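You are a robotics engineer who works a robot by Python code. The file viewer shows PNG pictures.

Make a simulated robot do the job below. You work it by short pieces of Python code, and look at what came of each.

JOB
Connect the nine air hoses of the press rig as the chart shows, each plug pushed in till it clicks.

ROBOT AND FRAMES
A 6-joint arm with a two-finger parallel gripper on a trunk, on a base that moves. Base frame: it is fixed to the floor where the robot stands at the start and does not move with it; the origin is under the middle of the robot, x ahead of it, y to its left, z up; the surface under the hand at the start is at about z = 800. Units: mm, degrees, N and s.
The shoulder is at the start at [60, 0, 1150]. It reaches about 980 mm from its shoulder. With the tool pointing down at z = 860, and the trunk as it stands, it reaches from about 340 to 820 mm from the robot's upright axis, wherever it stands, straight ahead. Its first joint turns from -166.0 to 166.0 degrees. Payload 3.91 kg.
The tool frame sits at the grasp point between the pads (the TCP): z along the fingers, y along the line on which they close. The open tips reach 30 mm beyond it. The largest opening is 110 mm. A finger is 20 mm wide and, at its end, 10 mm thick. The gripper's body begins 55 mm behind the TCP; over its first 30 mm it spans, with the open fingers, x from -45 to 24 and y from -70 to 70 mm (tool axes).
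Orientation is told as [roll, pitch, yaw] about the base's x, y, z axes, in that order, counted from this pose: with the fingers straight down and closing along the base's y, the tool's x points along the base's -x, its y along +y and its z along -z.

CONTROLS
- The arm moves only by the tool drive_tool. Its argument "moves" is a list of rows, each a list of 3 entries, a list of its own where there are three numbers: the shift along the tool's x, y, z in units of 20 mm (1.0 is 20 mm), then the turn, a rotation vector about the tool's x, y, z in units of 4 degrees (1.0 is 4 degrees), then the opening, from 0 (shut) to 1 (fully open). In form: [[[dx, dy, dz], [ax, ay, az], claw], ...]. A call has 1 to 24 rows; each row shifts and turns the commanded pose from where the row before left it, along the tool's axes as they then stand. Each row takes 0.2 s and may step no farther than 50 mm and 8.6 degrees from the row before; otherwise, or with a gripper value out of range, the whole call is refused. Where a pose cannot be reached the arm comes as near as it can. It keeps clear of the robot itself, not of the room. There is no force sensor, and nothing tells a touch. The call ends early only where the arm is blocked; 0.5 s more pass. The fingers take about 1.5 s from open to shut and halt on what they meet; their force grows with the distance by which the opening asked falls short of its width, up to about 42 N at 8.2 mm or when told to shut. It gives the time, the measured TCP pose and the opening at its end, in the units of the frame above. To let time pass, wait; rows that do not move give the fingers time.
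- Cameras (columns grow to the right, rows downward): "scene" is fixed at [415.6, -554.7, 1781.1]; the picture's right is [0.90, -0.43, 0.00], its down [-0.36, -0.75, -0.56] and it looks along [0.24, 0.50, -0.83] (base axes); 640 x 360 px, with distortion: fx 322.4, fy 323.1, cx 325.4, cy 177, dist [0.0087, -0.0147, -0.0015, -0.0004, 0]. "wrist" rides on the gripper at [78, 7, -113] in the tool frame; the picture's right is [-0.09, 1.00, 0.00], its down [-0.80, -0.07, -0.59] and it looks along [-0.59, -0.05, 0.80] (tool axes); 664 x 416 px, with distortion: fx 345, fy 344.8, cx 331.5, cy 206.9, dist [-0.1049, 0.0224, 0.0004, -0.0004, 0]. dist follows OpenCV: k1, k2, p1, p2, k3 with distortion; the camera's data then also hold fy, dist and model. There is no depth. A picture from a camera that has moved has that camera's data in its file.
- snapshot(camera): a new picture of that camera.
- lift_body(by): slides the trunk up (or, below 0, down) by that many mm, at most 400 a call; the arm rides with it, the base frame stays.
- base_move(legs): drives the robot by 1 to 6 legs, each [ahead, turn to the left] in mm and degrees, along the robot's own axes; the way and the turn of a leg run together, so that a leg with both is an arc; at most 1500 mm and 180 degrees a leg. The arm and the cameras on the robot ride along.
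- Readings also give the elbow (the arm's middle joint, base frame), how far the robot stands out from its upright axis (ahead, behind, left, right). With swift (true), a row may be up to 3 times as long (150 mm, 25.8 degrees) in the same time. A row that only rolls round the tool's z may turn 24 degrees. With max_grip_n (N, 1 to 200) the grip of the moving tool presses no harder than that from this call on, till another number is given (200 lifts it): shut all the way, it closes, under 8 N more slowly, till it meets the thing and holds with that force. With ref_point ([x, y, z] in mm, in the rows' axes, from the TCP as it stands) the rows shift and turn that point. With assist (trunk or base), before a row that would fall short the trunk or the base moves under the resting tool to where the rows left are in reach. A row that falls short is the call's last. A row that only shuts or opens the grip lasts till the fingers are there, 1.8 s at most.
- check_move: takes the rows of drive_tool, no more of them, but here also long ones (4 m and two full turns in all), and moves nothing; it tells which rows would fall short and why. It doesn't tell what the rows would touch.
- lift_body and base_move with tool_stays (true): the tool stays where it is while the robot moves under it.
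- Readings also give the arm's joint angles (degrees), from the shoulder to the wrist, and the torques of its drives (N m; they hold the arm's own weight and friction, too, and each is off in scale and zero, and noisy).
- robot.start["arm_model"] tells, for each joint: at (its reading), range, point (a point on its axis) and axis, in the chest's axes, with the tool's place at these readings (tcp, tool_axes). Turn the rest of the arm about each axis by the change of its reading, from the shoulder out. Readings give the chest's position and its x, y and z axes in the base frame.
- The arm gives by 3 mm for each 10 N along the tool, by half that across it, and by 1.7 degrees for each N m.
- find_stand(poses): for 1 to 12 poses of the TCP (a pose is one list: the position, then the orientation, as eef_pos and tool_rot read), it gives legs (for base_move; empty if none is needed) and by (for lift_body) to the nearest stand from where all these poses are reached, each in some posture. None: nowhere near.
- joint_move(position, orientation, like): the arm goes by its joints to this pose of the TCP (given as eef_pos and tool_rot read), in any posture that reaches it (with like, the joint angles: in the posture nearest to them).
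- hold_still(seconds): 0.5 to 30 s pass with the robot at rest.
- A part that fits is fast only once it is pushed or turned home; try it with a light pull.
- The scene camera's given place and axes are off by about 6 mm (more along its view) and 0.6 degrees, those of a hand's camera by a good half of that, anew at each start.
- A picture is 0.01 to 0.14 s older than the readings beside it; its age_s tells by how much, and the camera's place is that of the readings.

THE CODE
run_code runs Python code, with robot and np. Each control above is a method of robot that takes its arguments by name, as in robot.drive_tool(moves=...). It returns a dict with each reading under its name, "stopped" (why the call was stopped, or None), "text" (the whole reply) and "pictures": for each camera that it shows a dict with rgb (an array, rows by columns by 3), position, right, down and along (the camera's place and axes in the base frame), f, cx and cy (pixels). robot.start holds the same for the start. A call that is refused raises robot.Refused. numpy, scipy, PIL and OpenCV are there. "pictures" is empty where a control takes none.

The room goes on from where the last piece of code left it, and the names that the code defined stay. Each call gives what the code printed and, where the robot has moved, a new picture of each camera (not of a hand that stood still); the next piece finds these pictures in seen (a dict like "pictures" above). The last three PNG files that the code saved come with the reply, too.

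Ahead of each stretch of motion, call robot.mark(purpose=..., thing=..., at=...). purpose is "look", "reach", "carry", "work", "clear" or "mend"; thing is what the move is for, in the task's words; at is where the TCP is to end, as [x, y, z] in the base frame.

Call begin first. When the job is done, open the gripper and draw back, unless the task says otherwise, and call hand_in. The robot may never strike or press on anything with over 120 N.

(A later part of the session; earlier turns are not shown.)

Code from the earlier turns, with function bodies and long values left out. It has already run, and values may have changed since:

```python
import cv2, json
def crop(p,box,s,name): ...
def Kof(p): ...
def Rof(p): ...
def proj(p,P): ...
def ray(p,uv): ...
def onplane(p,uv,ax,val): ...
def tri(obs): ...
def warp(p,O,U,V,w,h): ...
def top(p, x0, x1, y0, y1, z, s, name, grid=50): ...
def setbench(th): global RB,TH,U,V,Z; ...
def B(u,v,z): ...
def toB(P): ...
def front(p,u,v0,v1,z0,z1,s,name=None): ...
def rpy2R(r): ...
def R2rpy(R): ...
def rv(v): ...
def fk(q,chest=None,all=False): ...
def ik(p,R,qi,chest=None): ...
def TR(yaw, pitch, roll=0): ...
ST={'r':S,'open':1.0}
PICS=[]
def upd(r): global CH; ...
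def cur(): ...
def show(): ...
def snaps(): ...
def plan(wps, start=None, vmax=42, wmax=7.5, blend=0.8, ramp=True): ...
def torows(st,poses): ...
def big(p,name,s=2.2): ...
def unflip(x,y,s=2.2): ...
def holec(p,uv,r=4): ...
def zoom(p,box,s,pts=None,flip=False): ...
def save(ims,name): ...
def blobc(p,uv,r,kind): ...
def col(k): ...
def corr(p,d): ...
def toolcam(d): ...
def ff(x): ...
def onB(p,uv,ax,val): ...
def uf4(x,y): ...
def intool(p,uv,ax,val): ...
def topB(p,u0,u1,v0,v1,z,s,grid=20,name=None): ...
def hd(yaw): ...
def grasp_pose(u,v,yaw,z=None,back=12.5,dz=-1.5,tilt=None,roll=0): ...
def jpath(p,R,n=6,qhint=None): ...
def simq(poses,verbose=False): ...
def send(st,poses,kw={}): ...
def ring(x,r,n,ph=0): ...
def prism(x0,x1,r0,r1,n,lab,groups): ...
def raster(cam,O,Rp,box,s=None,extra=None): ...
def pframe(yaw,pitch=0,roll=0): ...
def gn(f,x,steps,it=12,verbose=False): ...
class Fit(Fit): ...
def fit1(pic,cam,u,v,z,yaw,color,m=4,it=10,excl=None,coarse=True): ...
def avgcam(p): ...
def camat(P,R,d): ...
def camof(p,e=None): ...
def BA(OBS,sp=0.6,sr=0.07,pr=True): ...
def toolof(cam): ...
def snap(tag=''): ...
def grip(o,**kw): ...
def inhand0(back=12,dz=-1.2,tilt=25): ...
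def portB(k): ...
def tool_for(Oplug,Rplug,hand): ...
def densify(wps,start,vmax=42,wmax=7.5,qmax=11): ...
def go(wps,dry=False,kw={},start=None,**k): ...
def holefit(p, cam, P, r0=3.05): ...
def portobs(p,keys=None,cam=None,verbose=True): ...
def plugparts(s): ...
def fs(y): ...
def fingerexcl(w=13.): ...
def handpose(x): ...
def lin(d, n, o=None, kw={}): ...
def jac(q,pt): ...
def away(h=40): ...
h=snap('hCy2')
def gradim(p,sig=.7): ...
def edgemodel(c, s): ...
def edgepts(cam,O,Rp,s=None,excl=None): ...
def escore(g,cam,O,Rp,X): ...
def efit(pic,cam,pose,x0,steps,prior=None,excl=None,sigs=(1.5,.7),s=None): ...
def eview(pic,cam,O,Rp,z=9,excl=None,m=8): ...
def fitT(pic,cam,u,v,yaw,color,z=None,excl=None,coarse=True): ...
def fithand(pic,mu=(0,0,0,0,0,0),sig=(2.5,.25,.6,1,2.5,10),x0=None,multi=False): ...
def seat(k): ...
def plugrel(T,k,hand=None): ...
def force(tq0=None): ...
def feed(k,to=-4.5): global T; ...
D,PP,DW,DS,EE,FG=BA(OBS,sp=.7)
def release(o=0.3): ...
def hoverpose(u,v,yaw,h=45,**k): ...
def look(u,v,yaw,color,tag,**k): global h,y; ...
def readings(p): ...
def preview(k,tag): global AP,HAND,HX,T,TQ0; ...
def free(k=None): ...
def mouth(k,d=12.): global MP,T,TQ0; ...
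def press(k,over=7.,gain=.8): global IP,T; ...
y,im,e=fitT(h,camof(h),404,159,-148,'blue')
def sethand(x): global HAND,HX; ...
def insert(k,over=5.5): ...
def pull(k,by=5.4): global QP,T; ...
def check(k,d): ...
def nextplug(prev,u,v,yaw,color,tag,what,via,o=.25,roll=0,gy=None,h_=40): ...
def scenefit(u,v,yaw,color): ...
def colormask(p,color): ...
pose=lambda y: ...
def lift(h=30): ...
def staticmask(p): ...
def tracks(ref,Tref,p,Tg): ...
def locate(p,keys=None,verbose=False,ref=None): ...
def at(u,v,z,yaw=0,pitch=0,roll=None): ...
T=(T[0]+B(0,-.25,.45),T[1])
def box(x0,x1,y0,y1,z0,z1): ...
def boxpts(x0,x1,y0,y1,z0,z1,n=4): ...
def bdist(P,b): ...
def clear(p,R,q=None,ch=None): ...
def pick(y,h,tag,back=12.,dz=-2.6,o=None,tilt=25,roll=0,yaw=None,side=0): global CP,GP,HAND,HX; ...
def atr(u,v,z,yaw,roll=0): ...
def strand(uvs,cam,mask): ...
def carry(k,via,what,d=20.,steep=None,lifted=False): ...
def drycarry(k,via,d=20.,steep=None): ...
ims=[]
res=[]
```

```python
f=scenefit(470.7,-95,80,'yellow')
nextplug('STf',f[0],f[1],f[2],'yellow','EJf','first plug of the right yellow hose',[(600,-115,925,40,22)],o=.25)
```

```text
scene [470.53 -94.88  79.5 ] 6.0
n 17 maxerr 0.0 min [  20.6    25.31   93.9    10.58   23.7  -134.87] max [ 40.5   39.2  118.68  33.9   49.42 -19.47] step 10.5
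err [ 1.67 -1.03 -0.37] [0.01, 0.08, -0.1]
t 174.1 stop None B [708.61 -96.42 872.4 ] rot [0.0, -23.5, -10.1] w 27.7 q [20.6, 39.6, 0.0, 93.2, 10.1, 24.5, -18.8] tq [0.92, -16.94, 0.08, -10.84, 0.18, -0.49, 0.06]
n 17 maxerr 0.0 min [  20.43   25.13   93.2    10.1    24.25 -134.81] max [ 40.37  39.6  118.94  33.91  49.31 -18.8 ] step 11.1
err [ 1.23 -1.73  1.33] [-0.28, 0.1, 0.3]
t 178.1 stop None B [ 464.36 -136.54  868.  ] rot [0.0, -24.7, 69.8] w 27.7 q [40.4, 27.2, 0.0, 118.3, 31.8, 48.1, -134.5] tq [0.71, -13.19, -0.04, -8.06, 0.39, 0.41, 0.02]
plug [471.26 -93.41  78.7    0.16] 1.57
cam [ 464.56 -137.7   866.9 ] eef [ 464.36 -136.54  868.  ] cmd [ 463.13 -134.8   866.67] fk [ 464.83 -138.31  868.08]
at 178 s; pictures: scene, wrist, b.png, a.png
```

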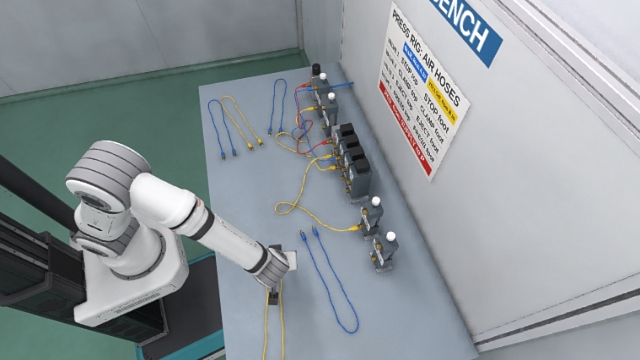

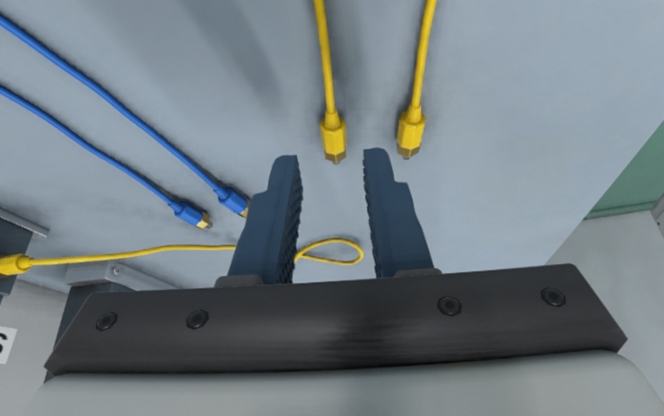

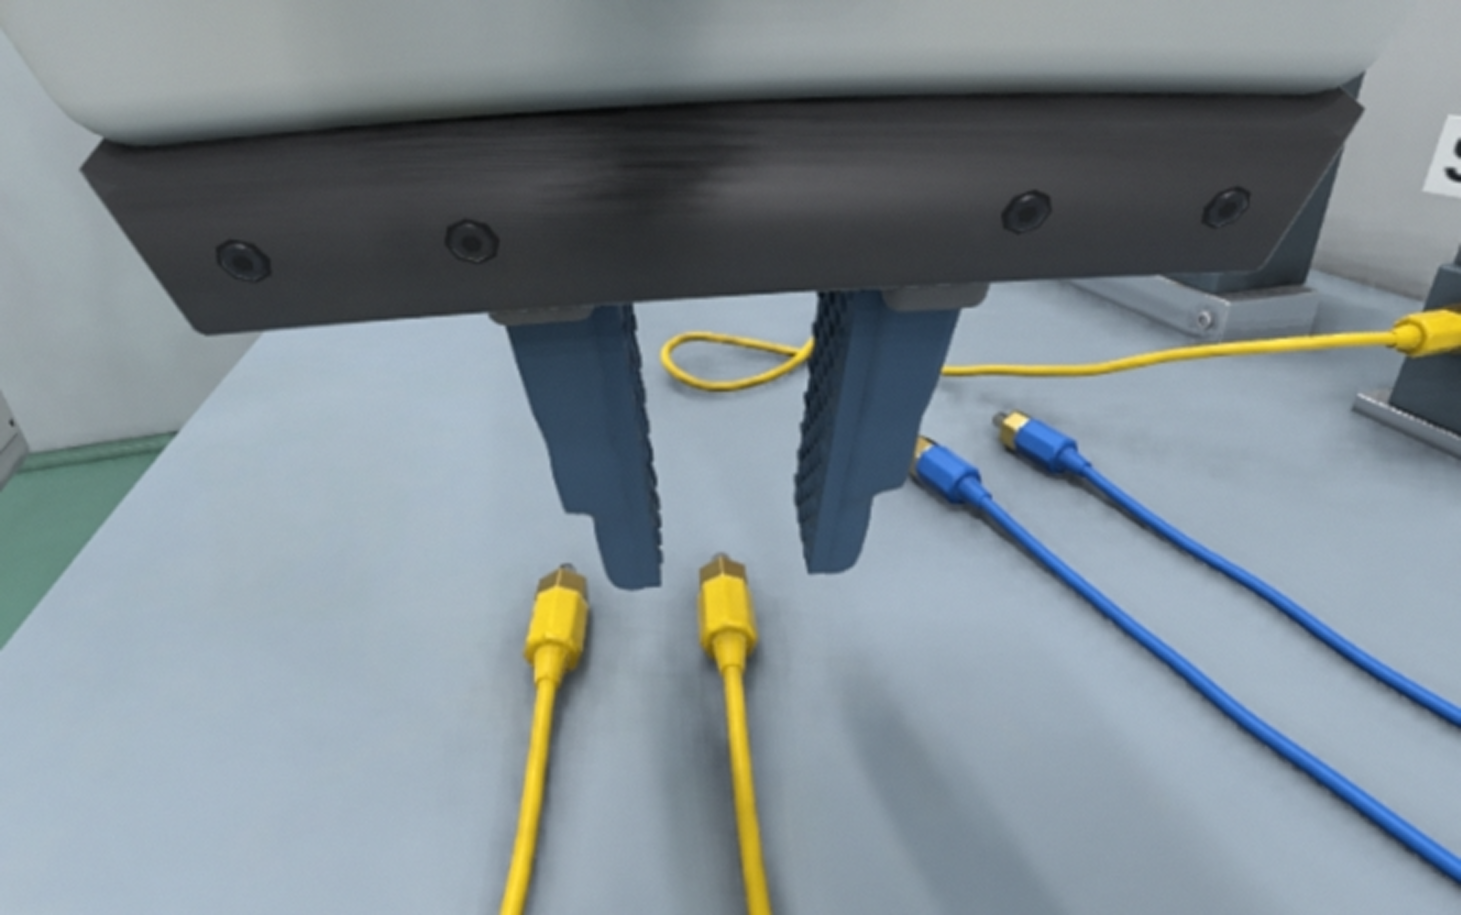

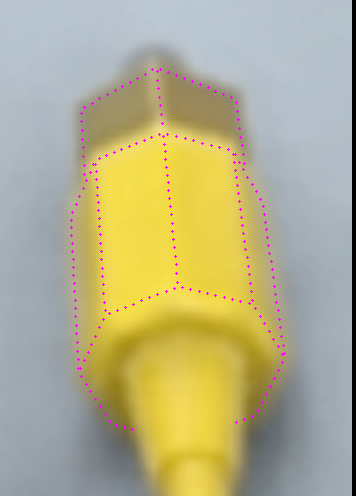

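```python
def grab(tag,what,**k):
    robot.mark(purpose='reach',thing=what,at=grasp_pose(y[0],y[1],y[2],back=12,dz=-2.6)[0].tolist())
    return pick(y,h,tag,**k)
im=grab('EJf','first plug of the right yellow hose')
drycarry('EJf',[(545,-125,885,50),(635,-190,872,10)])
```

```text
[('white/STl', 215.9), ('rail/STl', 217.3), ('white/ST', 220.7), ('rail/ST', 221.5), ('white/EJ', 224.4), ('rail/EJ', 227.4)]
n 6 maxerr 0.0 min [  38.02   27.2   118.3    31.8    42.28 -137.45] max [  40.4    30.9   120.72   36.98   48.1  -134.5 ] step 1.6
err [ 0.35 -1.12  1.98] [0.25, 0.1, -0.11]
t 180.3 stop None B [ 467.06 -117.28  831.8 ] rot [0.2, -25.2, 68.5] w 12.6 q [38.3, 30.9, 0.0, 120.4, 36.7, 42.8, -137.2] tq [1.21, -11.67, 0.03, -6.24, 0.07, 0.31, 0.1]
cam [ 466.72 -116.56  831.09] eef [ 467.06 -117.28  831.8 ] cmd [ 466.72 -116.16  829.82] fk [ 466.89 -118.31  831.32]
dtq [ 0.5   1.52  0.07  1.82 -0.32 -0.1   0.08]
hand [ 2.23 -0.06 -0.37  0.24  0.36  1.36] 1.49
n 18 maxerr 0.0 min [  30.7    24.95   87.49   18.34   24.19 -137.2 ] max [ 38.3   42.58 120.67  38.66  45.07 -35.27] step 10.3
end q [ 30.7   42.58   0.    87.49  18.34  27.92 -35.27] [('plug/EJ', 0.0), ('tips/EJ', 10.0), ('motor/EJ', 12.6), ('fing/EJ', 22.5), ('motor/EJk', 28.4), ('rail/EJ', 33.5)]
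[('white/STl', 215.9), ('white/STl', 215.4), ('white/STl', 211.6), ('rail/STl', 200.8), ('rail/STl', 190.8), ('rail/EJ', 180.1), ('rail/EJ', 168.3), ('rail/EJ', 158.5), ('plug/STl', 144.7), ('plug/STl', 129.4), ('plug/EJ', 114.7), ('plug/EJ', 95.7), ('plug/EJ', 73.2), ('plug/EJ', 51.1), ('plug/EJ', 33.9), ('plug/EJ', 18.0), ('plug/EJ', 2.5), ('plug/EJ', 0.0)]
at 180 s; pictures: scene, wrist, b.png
```

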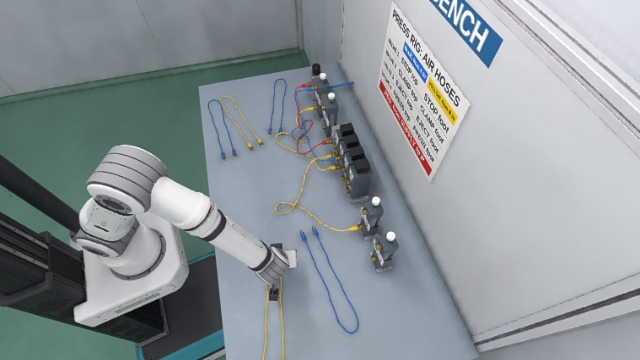

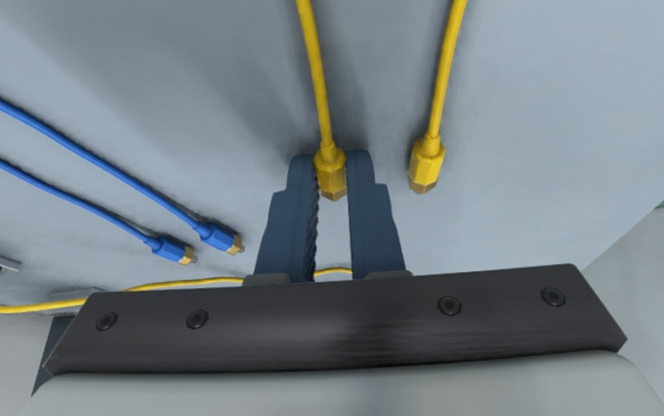

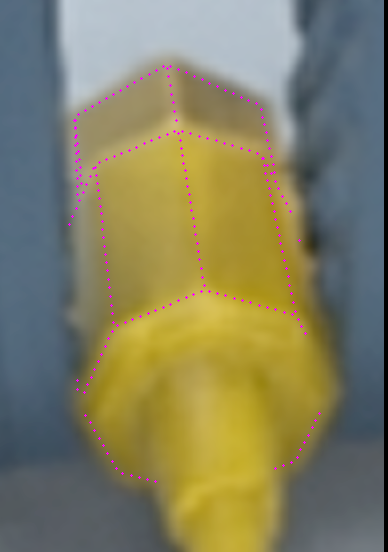

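```python
x=carry('EJf',[(540,-120,895,50),(635,-190,880,10)],'yellow hose to EJECT foot')
```

```text
n 17 maxerr 0.0 min [  31.39   23.45   91.85   20.24   24.34 -137.2 ] max [ 38.3   40.37 120.67  37.91  45.18 -37.91] step 10.5
err [-0.96 -2.47 -0.49] [0.1, 0.03, 0.24]
t 184.0 stop None B [ 686.49 -207.65  872.3 ] rot [0.1, -24.6, -9.8] w 12.6 q [31.6, 40.4, 0.0, 91.6, 20.4, 26.4, -38.4] tq [0.88, -17.6, -0.1, -10.27, 0.43, -0.61, 0.0]
EJf [337.11 206.54] [-2.29 -1.57] [  3.01   0.98 148.5 ] True
locate ['EJf'] tracks 0 shift [0.41 1.13 0.8 ] [ 0.   -0.01  0.01] res med/max [0.02 0.02]
cam [ 686.   -206.89  872.04] eef [ 686.49 -207.65  872.3 ] cmd [ 687.45 -205.17  872.79] fk [ 687.77 -207.24  873.48]
hand now [ 1.88 -0.02 -0.36  0.12 -0.05 -1.66] was [ 2.23  0.   -0.37  0.    0.36  1.36] 1.31
plug-seat [-20.42  -0.2    0.36] yaw 0.15 pitch -0.07
at 184 s; pictures: scene, wrist, a.png, c.png
```

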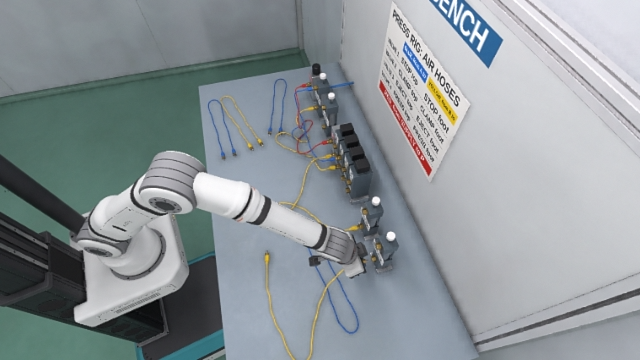

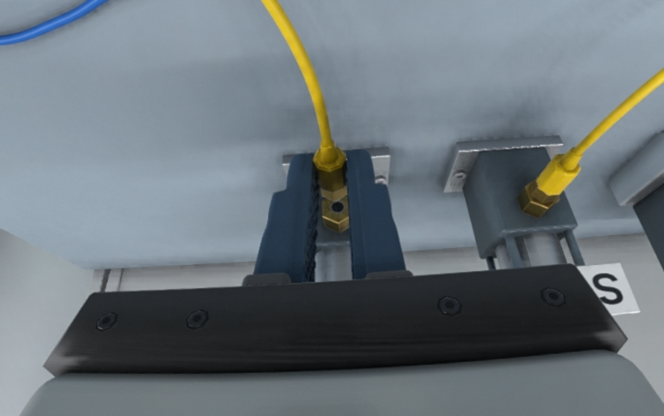

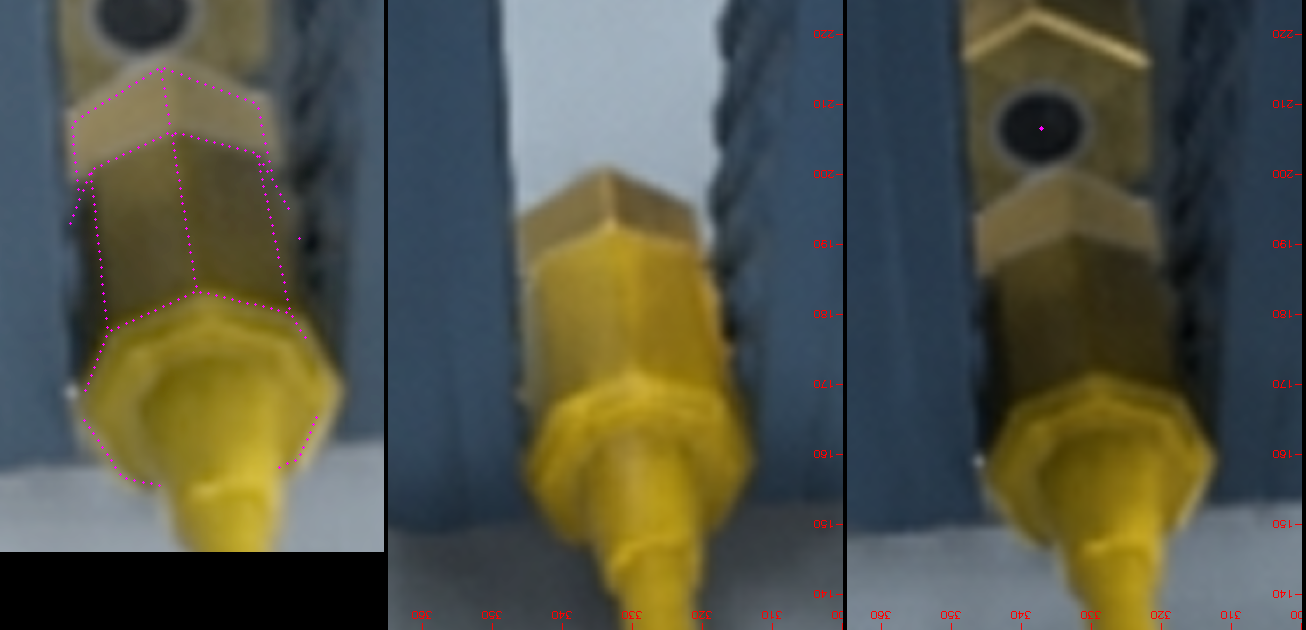

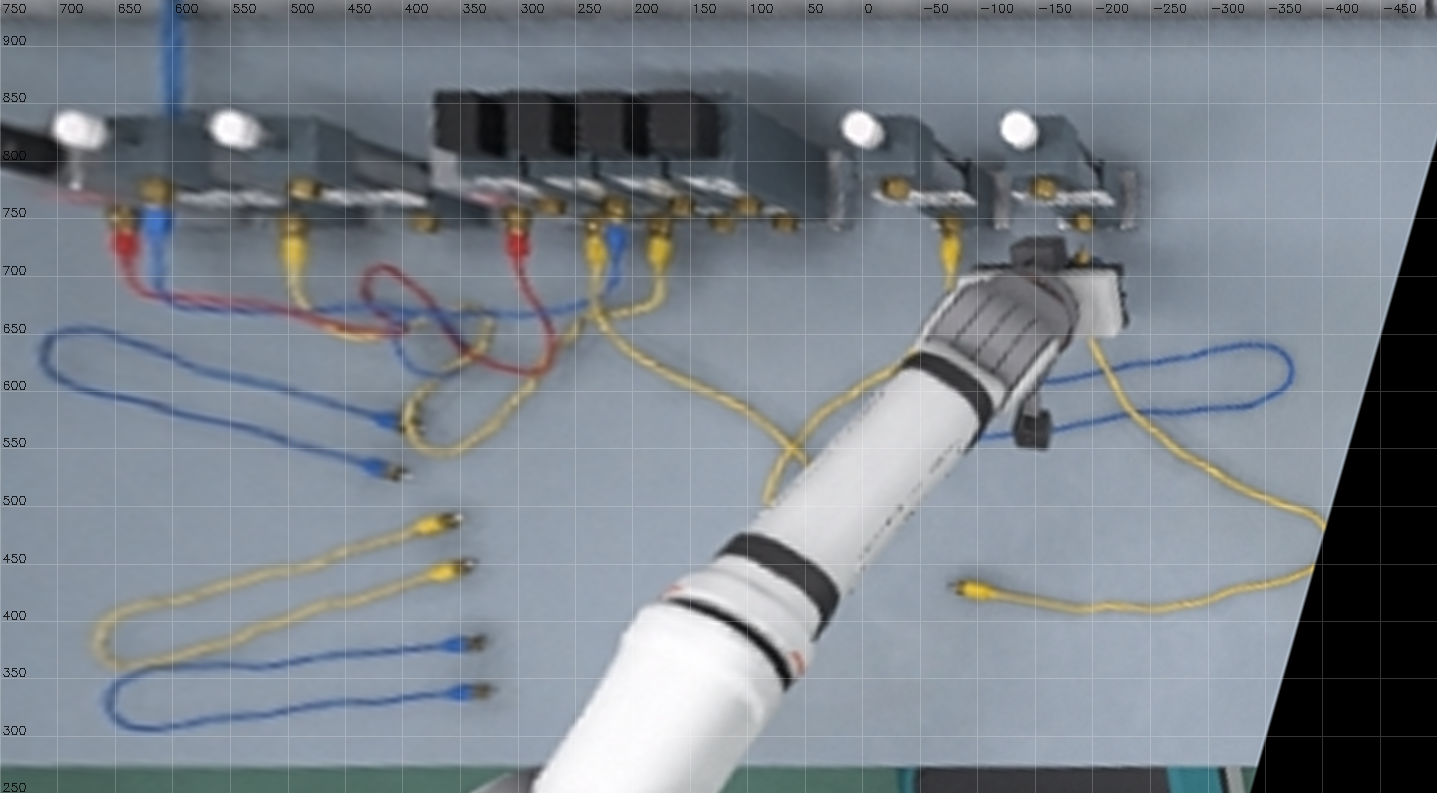

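```python
insert('EJf')
```

```text
err [-1.47 -1.76 -0.29] [0.11, 0.12, -0.16]
t 184.8 stop None B [ 693.98 -206.94  872.5 ] rot [0.1, -24.5, -10.2] w 12.6 q [31.2, 41.3, 0.0, 90.1, 19.3, 26.8, -36.5] tq [0.84, -17.7, 0.06, -10.53, 0.36, -0.62, 0.03]
locate [] tracks 35 shift [ 0.59  1.07 -0.56] [ 0.04 -0.02 -0.06] res med/max [0.28 5.45]
plug-seat [-12.69   0.09  -0.89] yaw -0.20 pitch -0.15
err [-5.07 -1.16  2.39] [0.36, 0.99, -0.32]
t 186.9 stop None B [ 707.88 -206.31  874.5 ] rot [0.2, -23.6, -10.4] w 12.6 q [30.7, 43.1, 0.0, 86.4, 16.5, 29.4, -33.2] tq [-3.32, -19.56, -0.03, -19.01, 1.64, -3.97, 0.03]
force [20.36 -0.07 -0.68]
locate [] tracks 33 shift [-0.14  0.66 -0.48] [-0.06 -0.02 -0.  ] res med/max [ 0.86 10.57]
plug-seat [-1.22  0.22 -0.23] yaw -0.28 pitch -1.10
err [ 4.84 -0.96 -0.21] [-0.33, -0.31, -0.03]
t 187.8 stop None B [ 706.12 -206.12  871.3 ] rot [-0.3, -25.0, -9.9] w 12.6 q [30.9, 42.2, 0.0, 88.3, 18.8, 27.1, -36.0] tq [2.13, -17.17, 0.0, -7.37, -0.18, 1.26, 0.04]
force [-10.49   1.38   1.73]
locate [] tracks 36 shift [-0.44  0.93  0.71] [-0.03 -0.1  -0.03] res med/max [0.83 9.38]
plug-seat [-1.99 -0.2   0.14] yaw -0.06 pitch 0.41
HOLDS EJf
at 188 s; pictures: scene, wrist, a.png
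```

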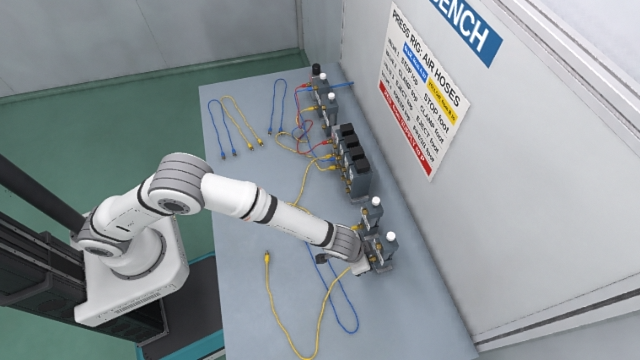

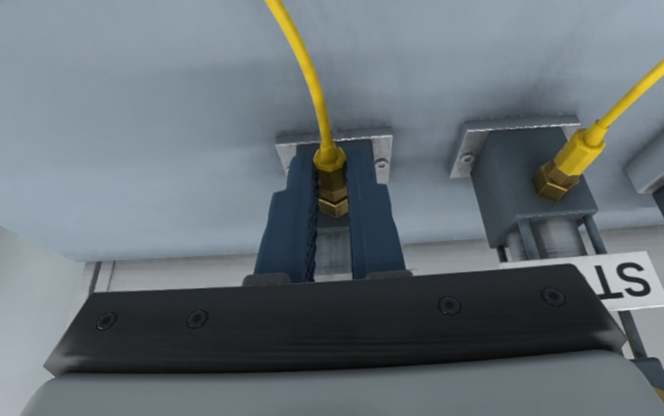

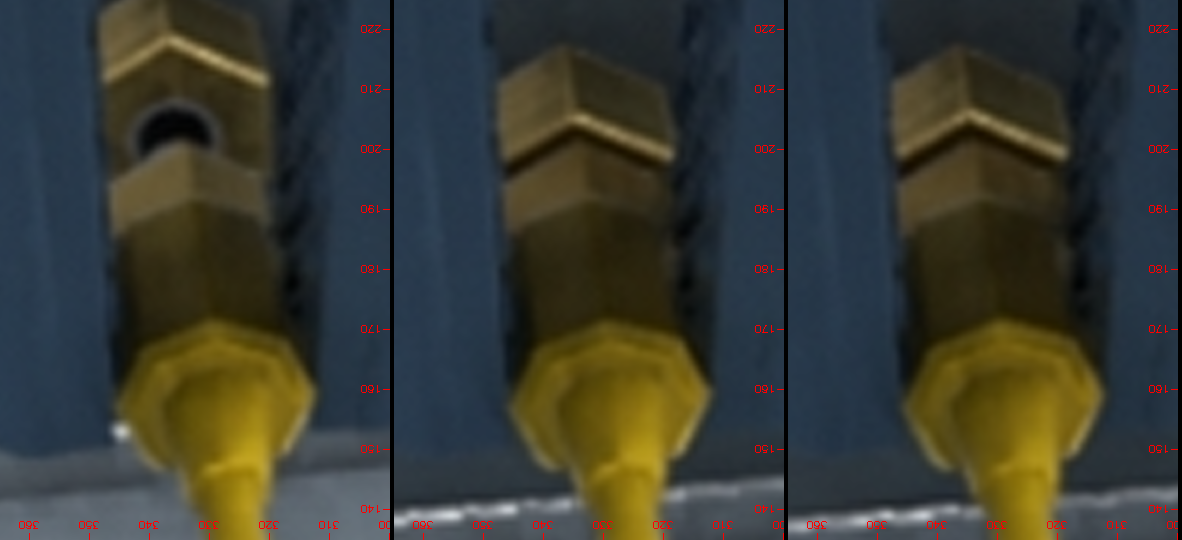

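```python
f=scenefit(430,-86.5,79,'yellow')
nextplug('EJf',f[0],f[1],f[2],'yellow','3B','second plug of the yellow hose from EJECT foot',[(575,-180,925,35,22)],o=.25)
```

```text
scene [429.79 -86.93  77.99] 5.4
n 16 maxerr 0.0 min [  30.9    21.54   88.3    18.8    27.1  -138.01] max [ 42.9   42.2  126.45  34.49  47.16 -36.  ] step 10.1
err [ 0.74 -2.13  2.66] [-0.26, 0.09, -0.12]
t 188.5 stop None B [ 706.03 -207.35  875.4 ] rot [-0.3, -24.6, -10.0] w 27.7 q [30.8, 42.4, 0.0, 87.6, 18.0, 28.1, -35.1] tq [0.94, -17.84, -0.09, -10.97, 0.32, -0.42, 0.08]
n 16 maxerr 0.0 min [  30.8    21.75   87.6    18.     27.87 -137.84] max [ 42.75  42.4  126.21  34.44  47.16 -35.1 ] step 10.7
err [1.87 0.62 0.53] [-0.31, 0.03, -0.03]
t 192.2 stop None B [ 423.21 -126.02  867.2 ] rot [-0.1, -24.7, 68.0] w 27.7 q [42.2, 23.2, 0.0, 126.2, 33.9, 44.8, -137.5] tq [0.98, -12.02, 0.02, -7.4, 0.34, 0.45, 0.05]
plug [430.89 -84.92  77.81  -0.79] 1.55
cam [ 423.62 -126.87  865.98] eef [ 423.21 -126.02  867.2 ] cmd [ 421.34 -126.65  866.67] fk [ 421.99 -126.4   867.37]
at 192 s; pictures: scene, wrist, b.png, a.png
```

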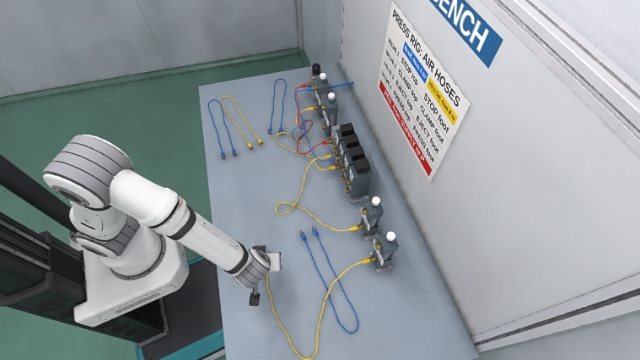

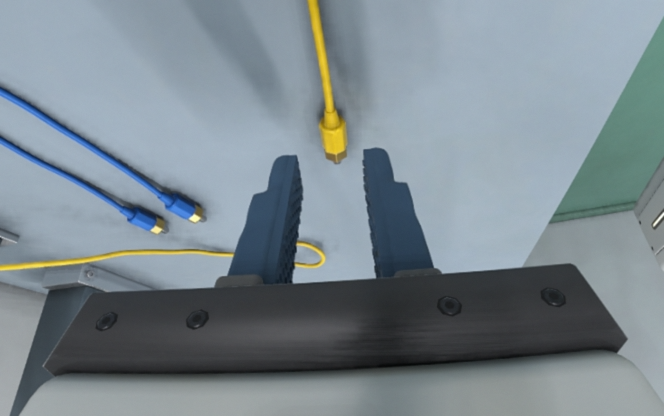

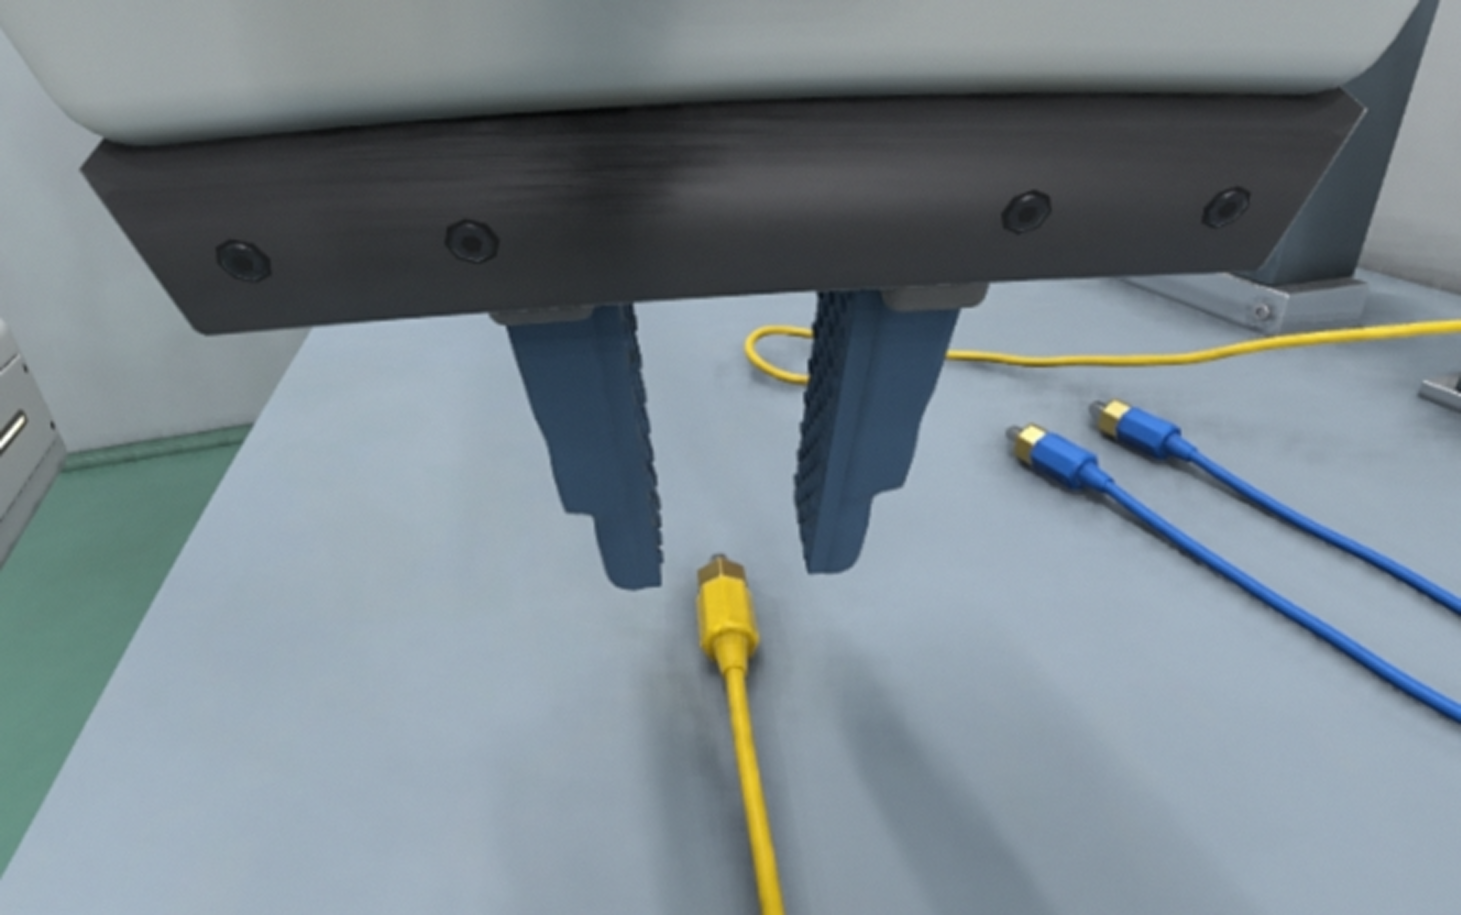

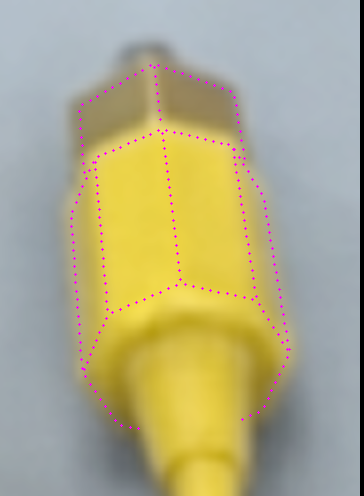

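```python
im=grab('3B','second plug of the yellow hose from EJECT foot')
drycarry('3B',[(470,30,862,55),(560,92,865,20),(640,96,857,2)])
```

```text
[('white/STl', 256.9), ('rail/STl', 258.2), ('white/ST', 261.2), ('rail/ST', 262.2), ('white/EJ', 266.2), ('rail/EJ', 269.2)]
n 6 maxerr 0.0 min [  39.78   23.2   126.2    33.9    39.49 -141.58] max [  42.2    27.72  127.78   39.33   44.8  -137.5 ] step 1.6
err [-0.16 -1.01  2.08] [0.19, -0.08, 0.19]
t 194.2 stop None B [ 425.83 -108.61  831.9 ] rot [0.0, -25.2, 68.0] w 12.8 q [39.9, 27.4, 0.0, 128.0, 39.3, 39.8, -141.8] tq [0.89, -11.84, 0.09, -6.99, 0.54, 0.29, 0.01]
cam [ 425.22 -107.74  830.72] eef [ 425.83 -108.61  831.9 ] cmd [ 425.99 -107.6   829.82] fk [ 424.29 -106.92  831.68]
dtq [-0.09  0.18  0.07  0.41  0.2  -0.16 -0.04]
hand [ 0.41 -0.03 -0.43  0.01  0.24 -3.23] 1.45
n 23 maxerr 0.0 min [   0.5    16.13   94.49  -12.87   10.31 -141.8 ] max [ 39.9   39.09 134.34  55.05  41.11  20.27] step 11.6
end q [ 1.48 39.09  0.   94.49 -9.48 22.17 16.55] [('plug/valves', 0.0), ('tips/valves', 10.1), ('motor/valves', 12.9), ('fing/valves', 22.6), ('motor/sol', 26.2), ('rail/valves', 33.8)]
[('white/STl', 256.9), ('white/STl', 256.6), ('white/STl', 254.3), ('rail/STl', 248.0), ('rail/STl', 241.6), ('rail/STl', 235.6), ('rail/STl', 226.9), ('rail/valves', 215.4), ('plug/valves', 202.8), ('plug/valves', 190.4), ('plug/valves', 181.0), ('plug/valves', 172.5), ('plug/valves', 161.5), ('plug/valves', 149.0), ('plug/valves', 136.1), ('plug/valves', 122.9), ('plug/valves', 107.9), ('plug/valves', 87.3), ('plug/valves', 58.1), ('plug/valves', 36.0), ('plug/valves', 19.0), ('plug/valves', 2.6), ('plug/valves', 0.0)]
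at 194 s; pictures: scene, wrist, b.png
```

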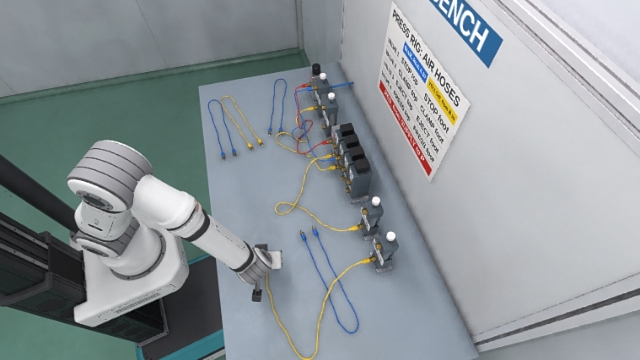

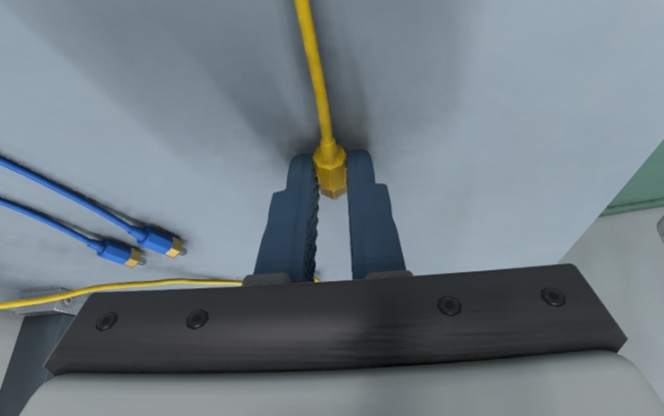

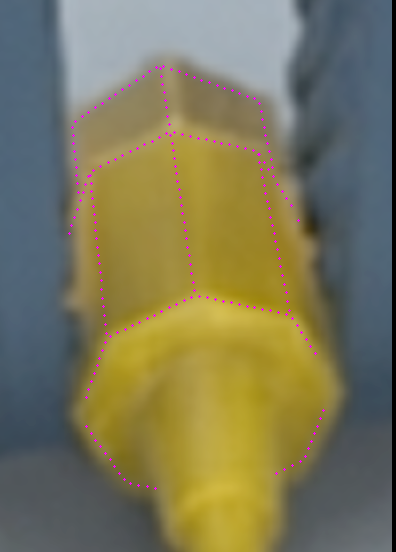

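```python
via=[(475,30,865,58,-7),(560,90,868,25,-11),(640,96,858,3,-5)]
drycarry('3B',via)
```

```text
n 22 maxerr 0.0 min [   0.76   16.19   94.49  -11.8    18.68 -141.8 ] max [ 39.9   39.09 131.13  39.3   41.02  19.42] step 11.1
end q [ 1.48 39.09  0.   94.49 -9.48 22.17 16.55] [('plug/valves', 0.0), ('tips/valves', 10.1), ('motor/valves', 12.9), ('fing/valves', 22.6), ('motor/sol', 26.2), ('rail/valves', 33.8)]
[('white/STl', 256.9), ('white/STl', 256.5), ('white/STl', 253.3), ('rail/STl', 245.5), ('rail/STl', 237.2), ('rail/STl', 231.8), ('rail/STl', 227.0), ('rail/valves', 217.6), ('rail/valves', 206.4), ('rail/valves', 196.3), ('rail/valves', 187.1), ('motor/valves', 176.3), ('motor/valves', 163.3), ('motor/valves', 146.5), ('motor/valves', 128.1), ('plug/valves', 108.6), ('plug/valves', 83.5), ('plug/valves', 54.3), ('plug/valves', 34.4), ('plug/valves', 18.1), ('plug/valves', 2.6), ('plug/valves', 0.0)]
at 194 s; pictures: none, as the robot has not moved
```

```python
x=carry('3B',via,'yellow hose from EJECT foot to V3 B')
```

```text
n 21 maxerr 0.0 min [   0.78   16.2    98.8   -11.67   18.42 -141.8 ] max [ 39.9   36.89 131.1   39.3   41.08  19.21] step 11.1
err [ 1.3  -0.94  3.37] [0.01, 0.06, -0.1]
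t 198.9 stop None B [690.59  94.45 876.2 ] rot [0.0, -24.7, -10.1] w 12.7 q [1.3, 36.6, 0.0, 98.8, -10.3, 20.2, 17.7] tq [0.92, -16.32, -0.06, -10.4, 0.1, -0.74, 0.04]
3B [336.4  201.66] [-0.7   0.24] [  2.65   5.88 115.  ] False
4B [239.78 208.23] [-0.74 -0.45] [  3.01   0.83 190.  ] True
locate ['4B'] tracks 0 shift [0.23 0.34 0.17] [-0. -0.  0.] res med/max [0.01 0.01]
cam [689.62  95.21 874.81] eef [690.59  94.45 876.2 ] cmd [689.29  95.4  872.83] fk [689.9   94.66 875.74]
hand now [ 0.15 -0.08 -0.4   0.31 -0.16 -2.73] was [ 0.41  0.   -0.43  0.    0.24 -3.23] 1.27
plug-seat [-19.23  -0.05   1.96] yaw -0.03 pitch -0.01
at 199 s; pictures: scene, wrist, a.png, c.png
```

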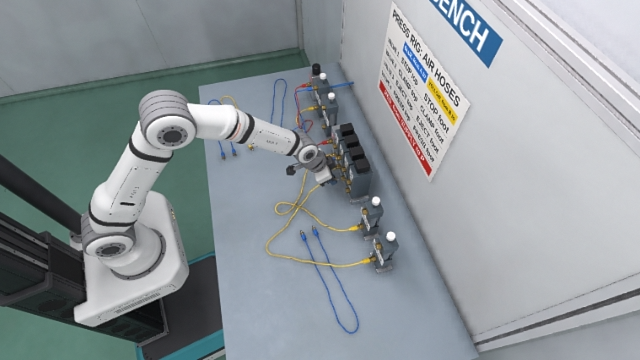

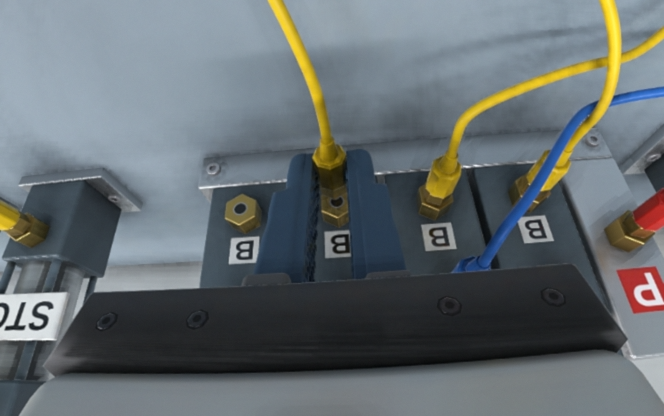

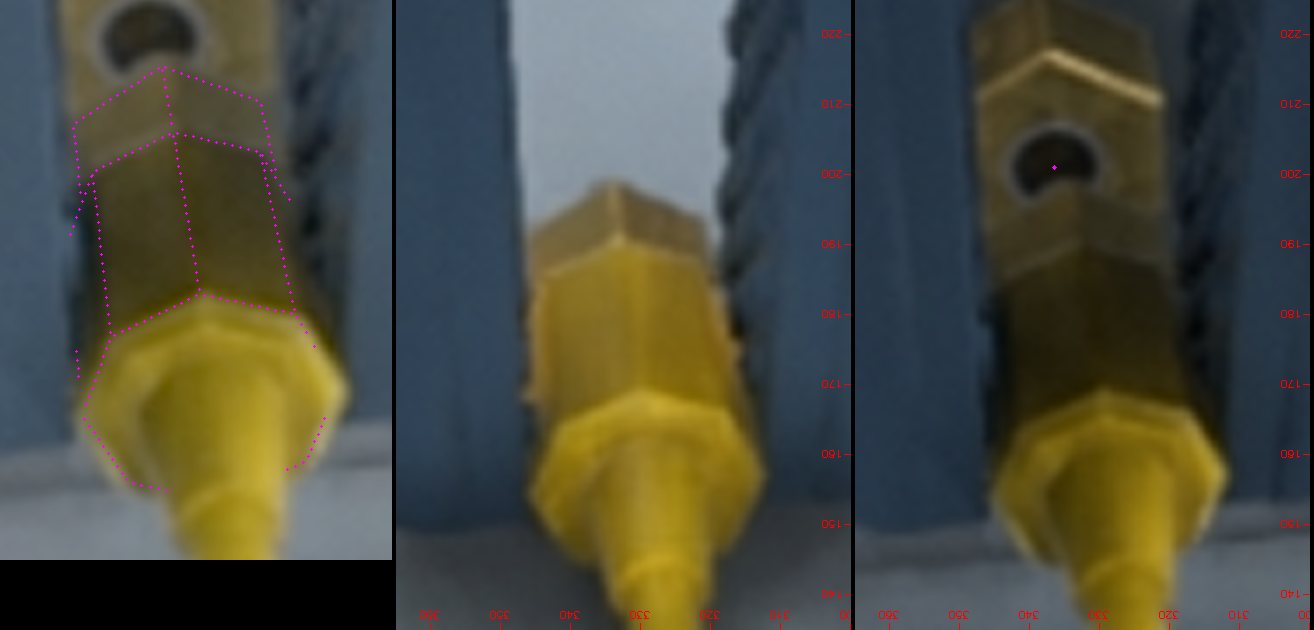

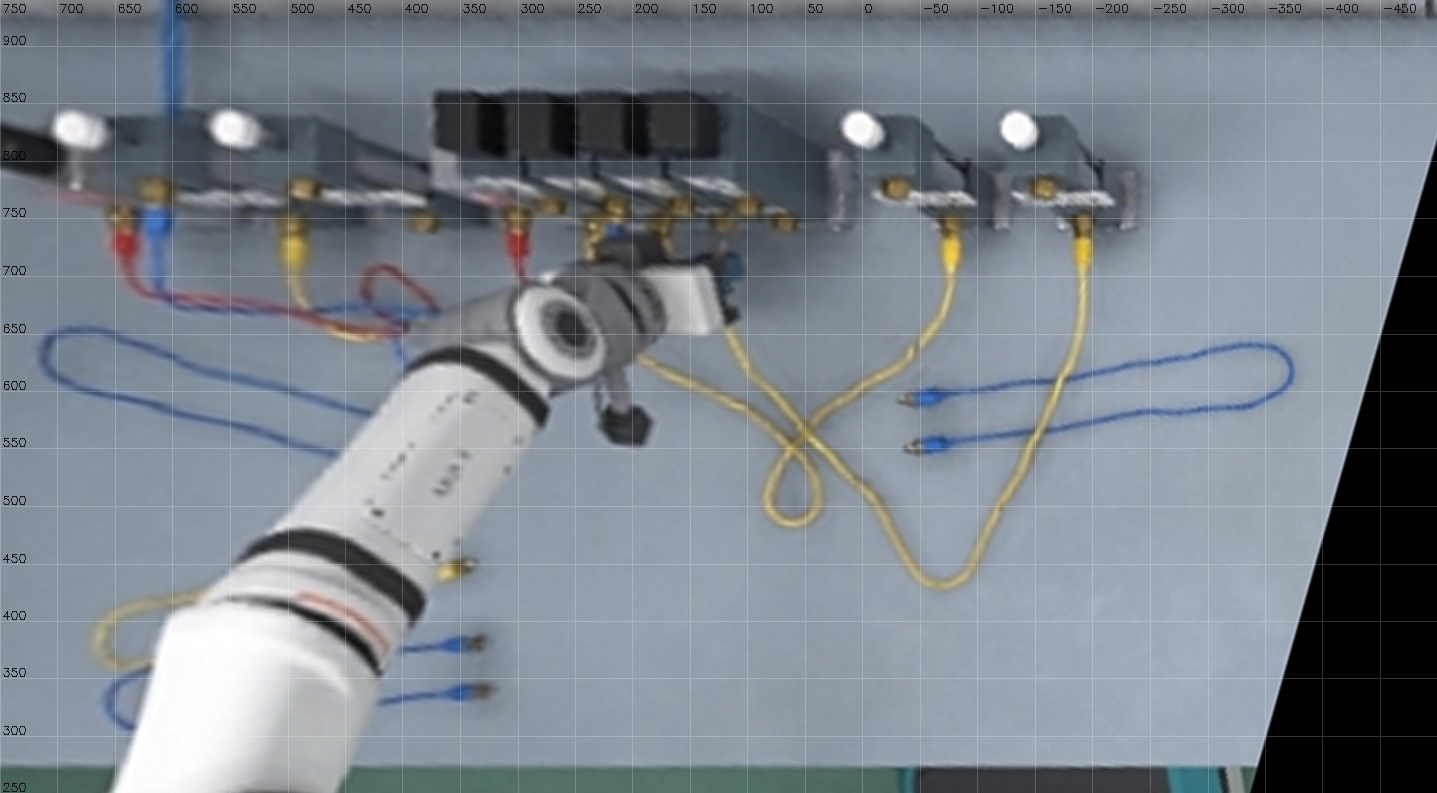

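```python
insert('3B')
```

```text
err [ 0.92 -0.92  0.17] [0.01, 0.06, -0.1]
t 200.0 stop None B [698.2   94.48 873.  ] rot [0.0, -24.7, -10.1] w 12.7 q [1.4, 37.6, 0.0, 97.4, -9.9, 20.6, 17.2] tq [1.08, -16.98, -0.1, -10.42, 0.25, -0.51, 0.0]
locate ['4B'] tracks 58 shift [-1.19 -0.07 -0.46] [-0.05 -0.01 -0.03] res med/max [0.15 3.96]
plug-seat [-12.65  -0.61  -0.61] yaw -0.06 pitch -0.03
err [-6.07  0.04  1.2 ] [0.02, 0.66, -0.14]
t 202.0 stop None B [708.72  95.32 873.4 ] rot [-0.1, -24.1, -10.1] w 12.7 q [1.4, 39.3, 0.0, 94.0, -9.2, 23.2, 16.4] tq [0.64, -18.08, -0.05, -17.95, 0.06, -4.05, 0.01]
force [18.04  2.85 -2.12]
locate ['4B'] tracks 51 shift [0.03 0.83 0.05] [-0.09  0.02 -0.05] res med/max [0.29 5.85]
plug-seat [-1.35  0.26 -0.07] yaw -0.22 pitch -0.72
err [3.5  0.33 1.2 ] [-0.08, -0.95, -0.06]
t 202.9 stop None B [706.33  95.61 872.8 ] rot [0.1, -25.7, -10.1] w 12.7 q [1.4, 38.4, 0.0, 96.2, -10.6, 20.4, 17.8] tq [-0.7, -15.13, -0.16, -4.29, 0.52, 1.74, 0.01]
force [-12.14   1.09  -0.51]
locate ['4B'] tracks 49 shift [-0.18  0.39 -0.22] [-0.08  0.02 -0.1 ] res med/max [0.27 5.4 ]
plug-seat [-3.03  0.28 -0.17] yaw -0.13 pitch 0.91
NOT SURE 3B
at 203 s; pictures: scene, wrist, a.png
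```

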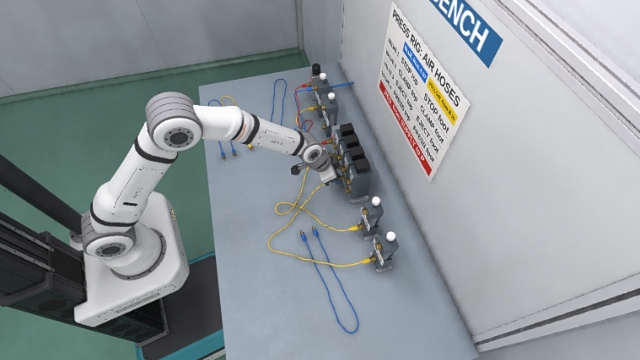

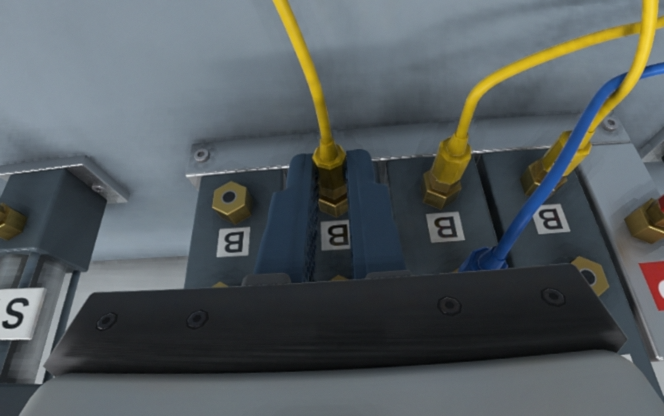

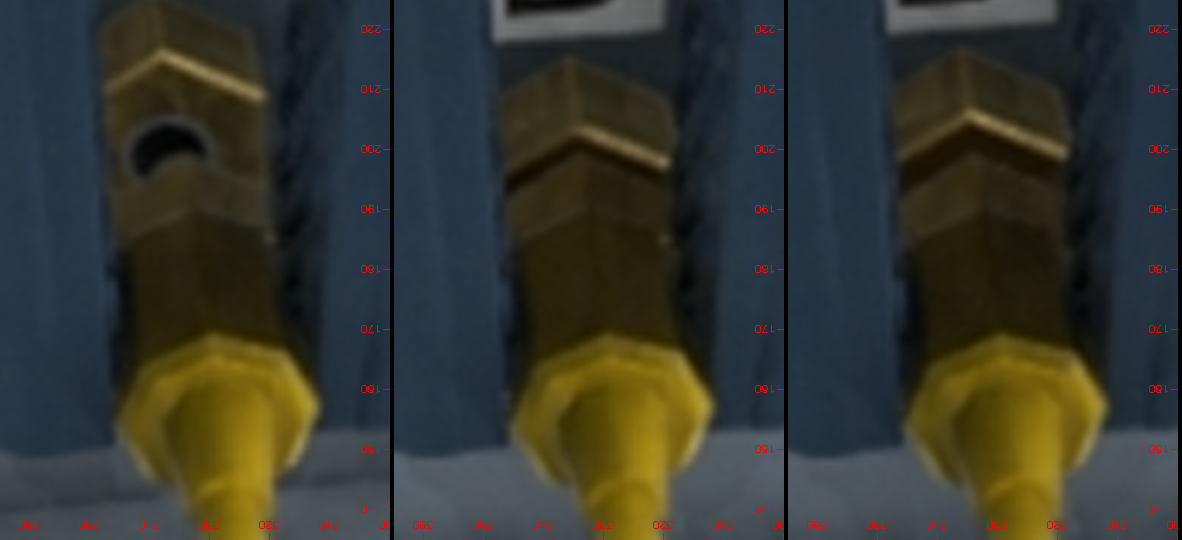

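```python
tags=[p['tag'] for p in PICS];print(tags)
ims=[]
for p in PICS:
    if p['tag'][:1] in 'iq' and p['tag'][1:] in PP:
        a=p['rgb'][180:220,315:350][::-1,::-1].astype(float);a=np.clip(a*2,0,255).astype(np.uint8)
        a=cv2.resize(a,None,fx=5,fy=5,interpolation=cv2.INTER_CUBIC).copy();cv2.putText(a,p['tag'],(3,15),0,.55,(255,0,255),1);ims.append(a)
while len(ims)%8: ims.append(np.zeros_like(ims[0]))
from PIL import Image
Image.fromarray(np.vstack([np.hstack(ims[i:i+8]) for i in range(0,len(ims),8)])).save('a.png')
```

```text
['start', 'lift', 'look', 'mid1', 'hCy1', 'gCy1', 'cCy1', 'pre2B', 'm2B', 'm2Bb', 'in2B', 'in2Bb', 'pull2B', 'pull2Bb', 'rel2B', 'hCy2', 'cCy2', 'preCLf', 'fCLf', 'f2', 'f3', 'f4', 'f5', 'f6', 'f7', 'f8', 'f9', 'hr2', 'cr2', 'preP', 'mP', 'iP', 'qP', 'hr1', 'hCb2', 'cCb2', 'pre2A', 'm2A', 'i2A', 'q2A', 'hr1b', 'cr1b', 'preSUP', 'mSUP', 'mSUPb', 'iSUP', 'qSUP', 'hCb1', 'cCb1', 'preCLt', 'mCLt', 'iCLt', 'qCLt', 'base1', 'gap1', 'hHy1', 'cHy1', 'pullout1', 'pullout2', 'pullout3', 'pre1B', 'm1B', 'i1B', 'q1B', 'hSTf', 'cSTf', 'preSTf', 'mSTf', 'iSTf', 'qSTf', 'hEJf', 'cEJf', 'preEJf', 'mEJf', 'iEJf', 'qEJf', 'h3B', 'c3B', 'pre3B', 'm3B', 'i3B', 'q3B']
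at 203 s; pictures: a.png
```

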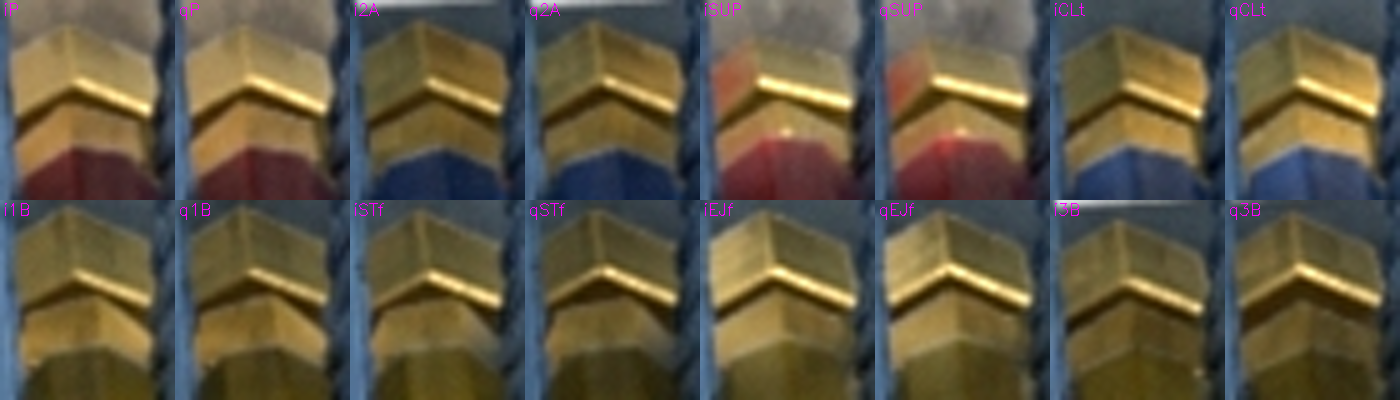

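```python
def nudge(k,du,tag,purpose='work',thing=None):
    global T
    p,R=ST['cmd'];q=p+U*du
    robot.mark(purpose=purpose,thing=thing or 'light pull on the plug in port '+k,at=q.tolist())
    send(ST['cmd'],[((p+q)/2,R,0.),(q,R,0.),(q,R,0.)]);f=force()
    P_=snap(tag+k);P_['cmd']=None;P_['f']=f;T=locate(P_,free(k));d=plugrel(T,k);return P_,d,f
Q2,d,f=nudge('3B',-3,'q2')
save([zoom(f_,(300,135,365,225),6)[::-1,::-1] for f_ in(IP,QP,Q2)],'a.png')
```

```text
err [ 0.27 -0.06  0.9 ] [0.14, -0.27, 0.08]
t 203.9 stop None B [700.1   95.22 872.5 ] rot [0.2, -25.0, -10.0] w 12.7 q [1.3, 37.9, 0.0, 96.9, -10.4, 20.6, 17.8] tq [-0.08, -15.56, 0.08, -8.37, 0.33, -0.17, 0.01]
force [-1.6   1.5  -2.15]
locate ['4B'] tracks 53 shift [ 0.32  0.26 -0.36] [-0.11  0.01 -0.12] res med/max [0.17 5.37]
plug-seat [-9.33  0.26 -0.21] yaw -0.09 pitch 0.33
at 204 s; pictures: scene, wrist, a.png
```

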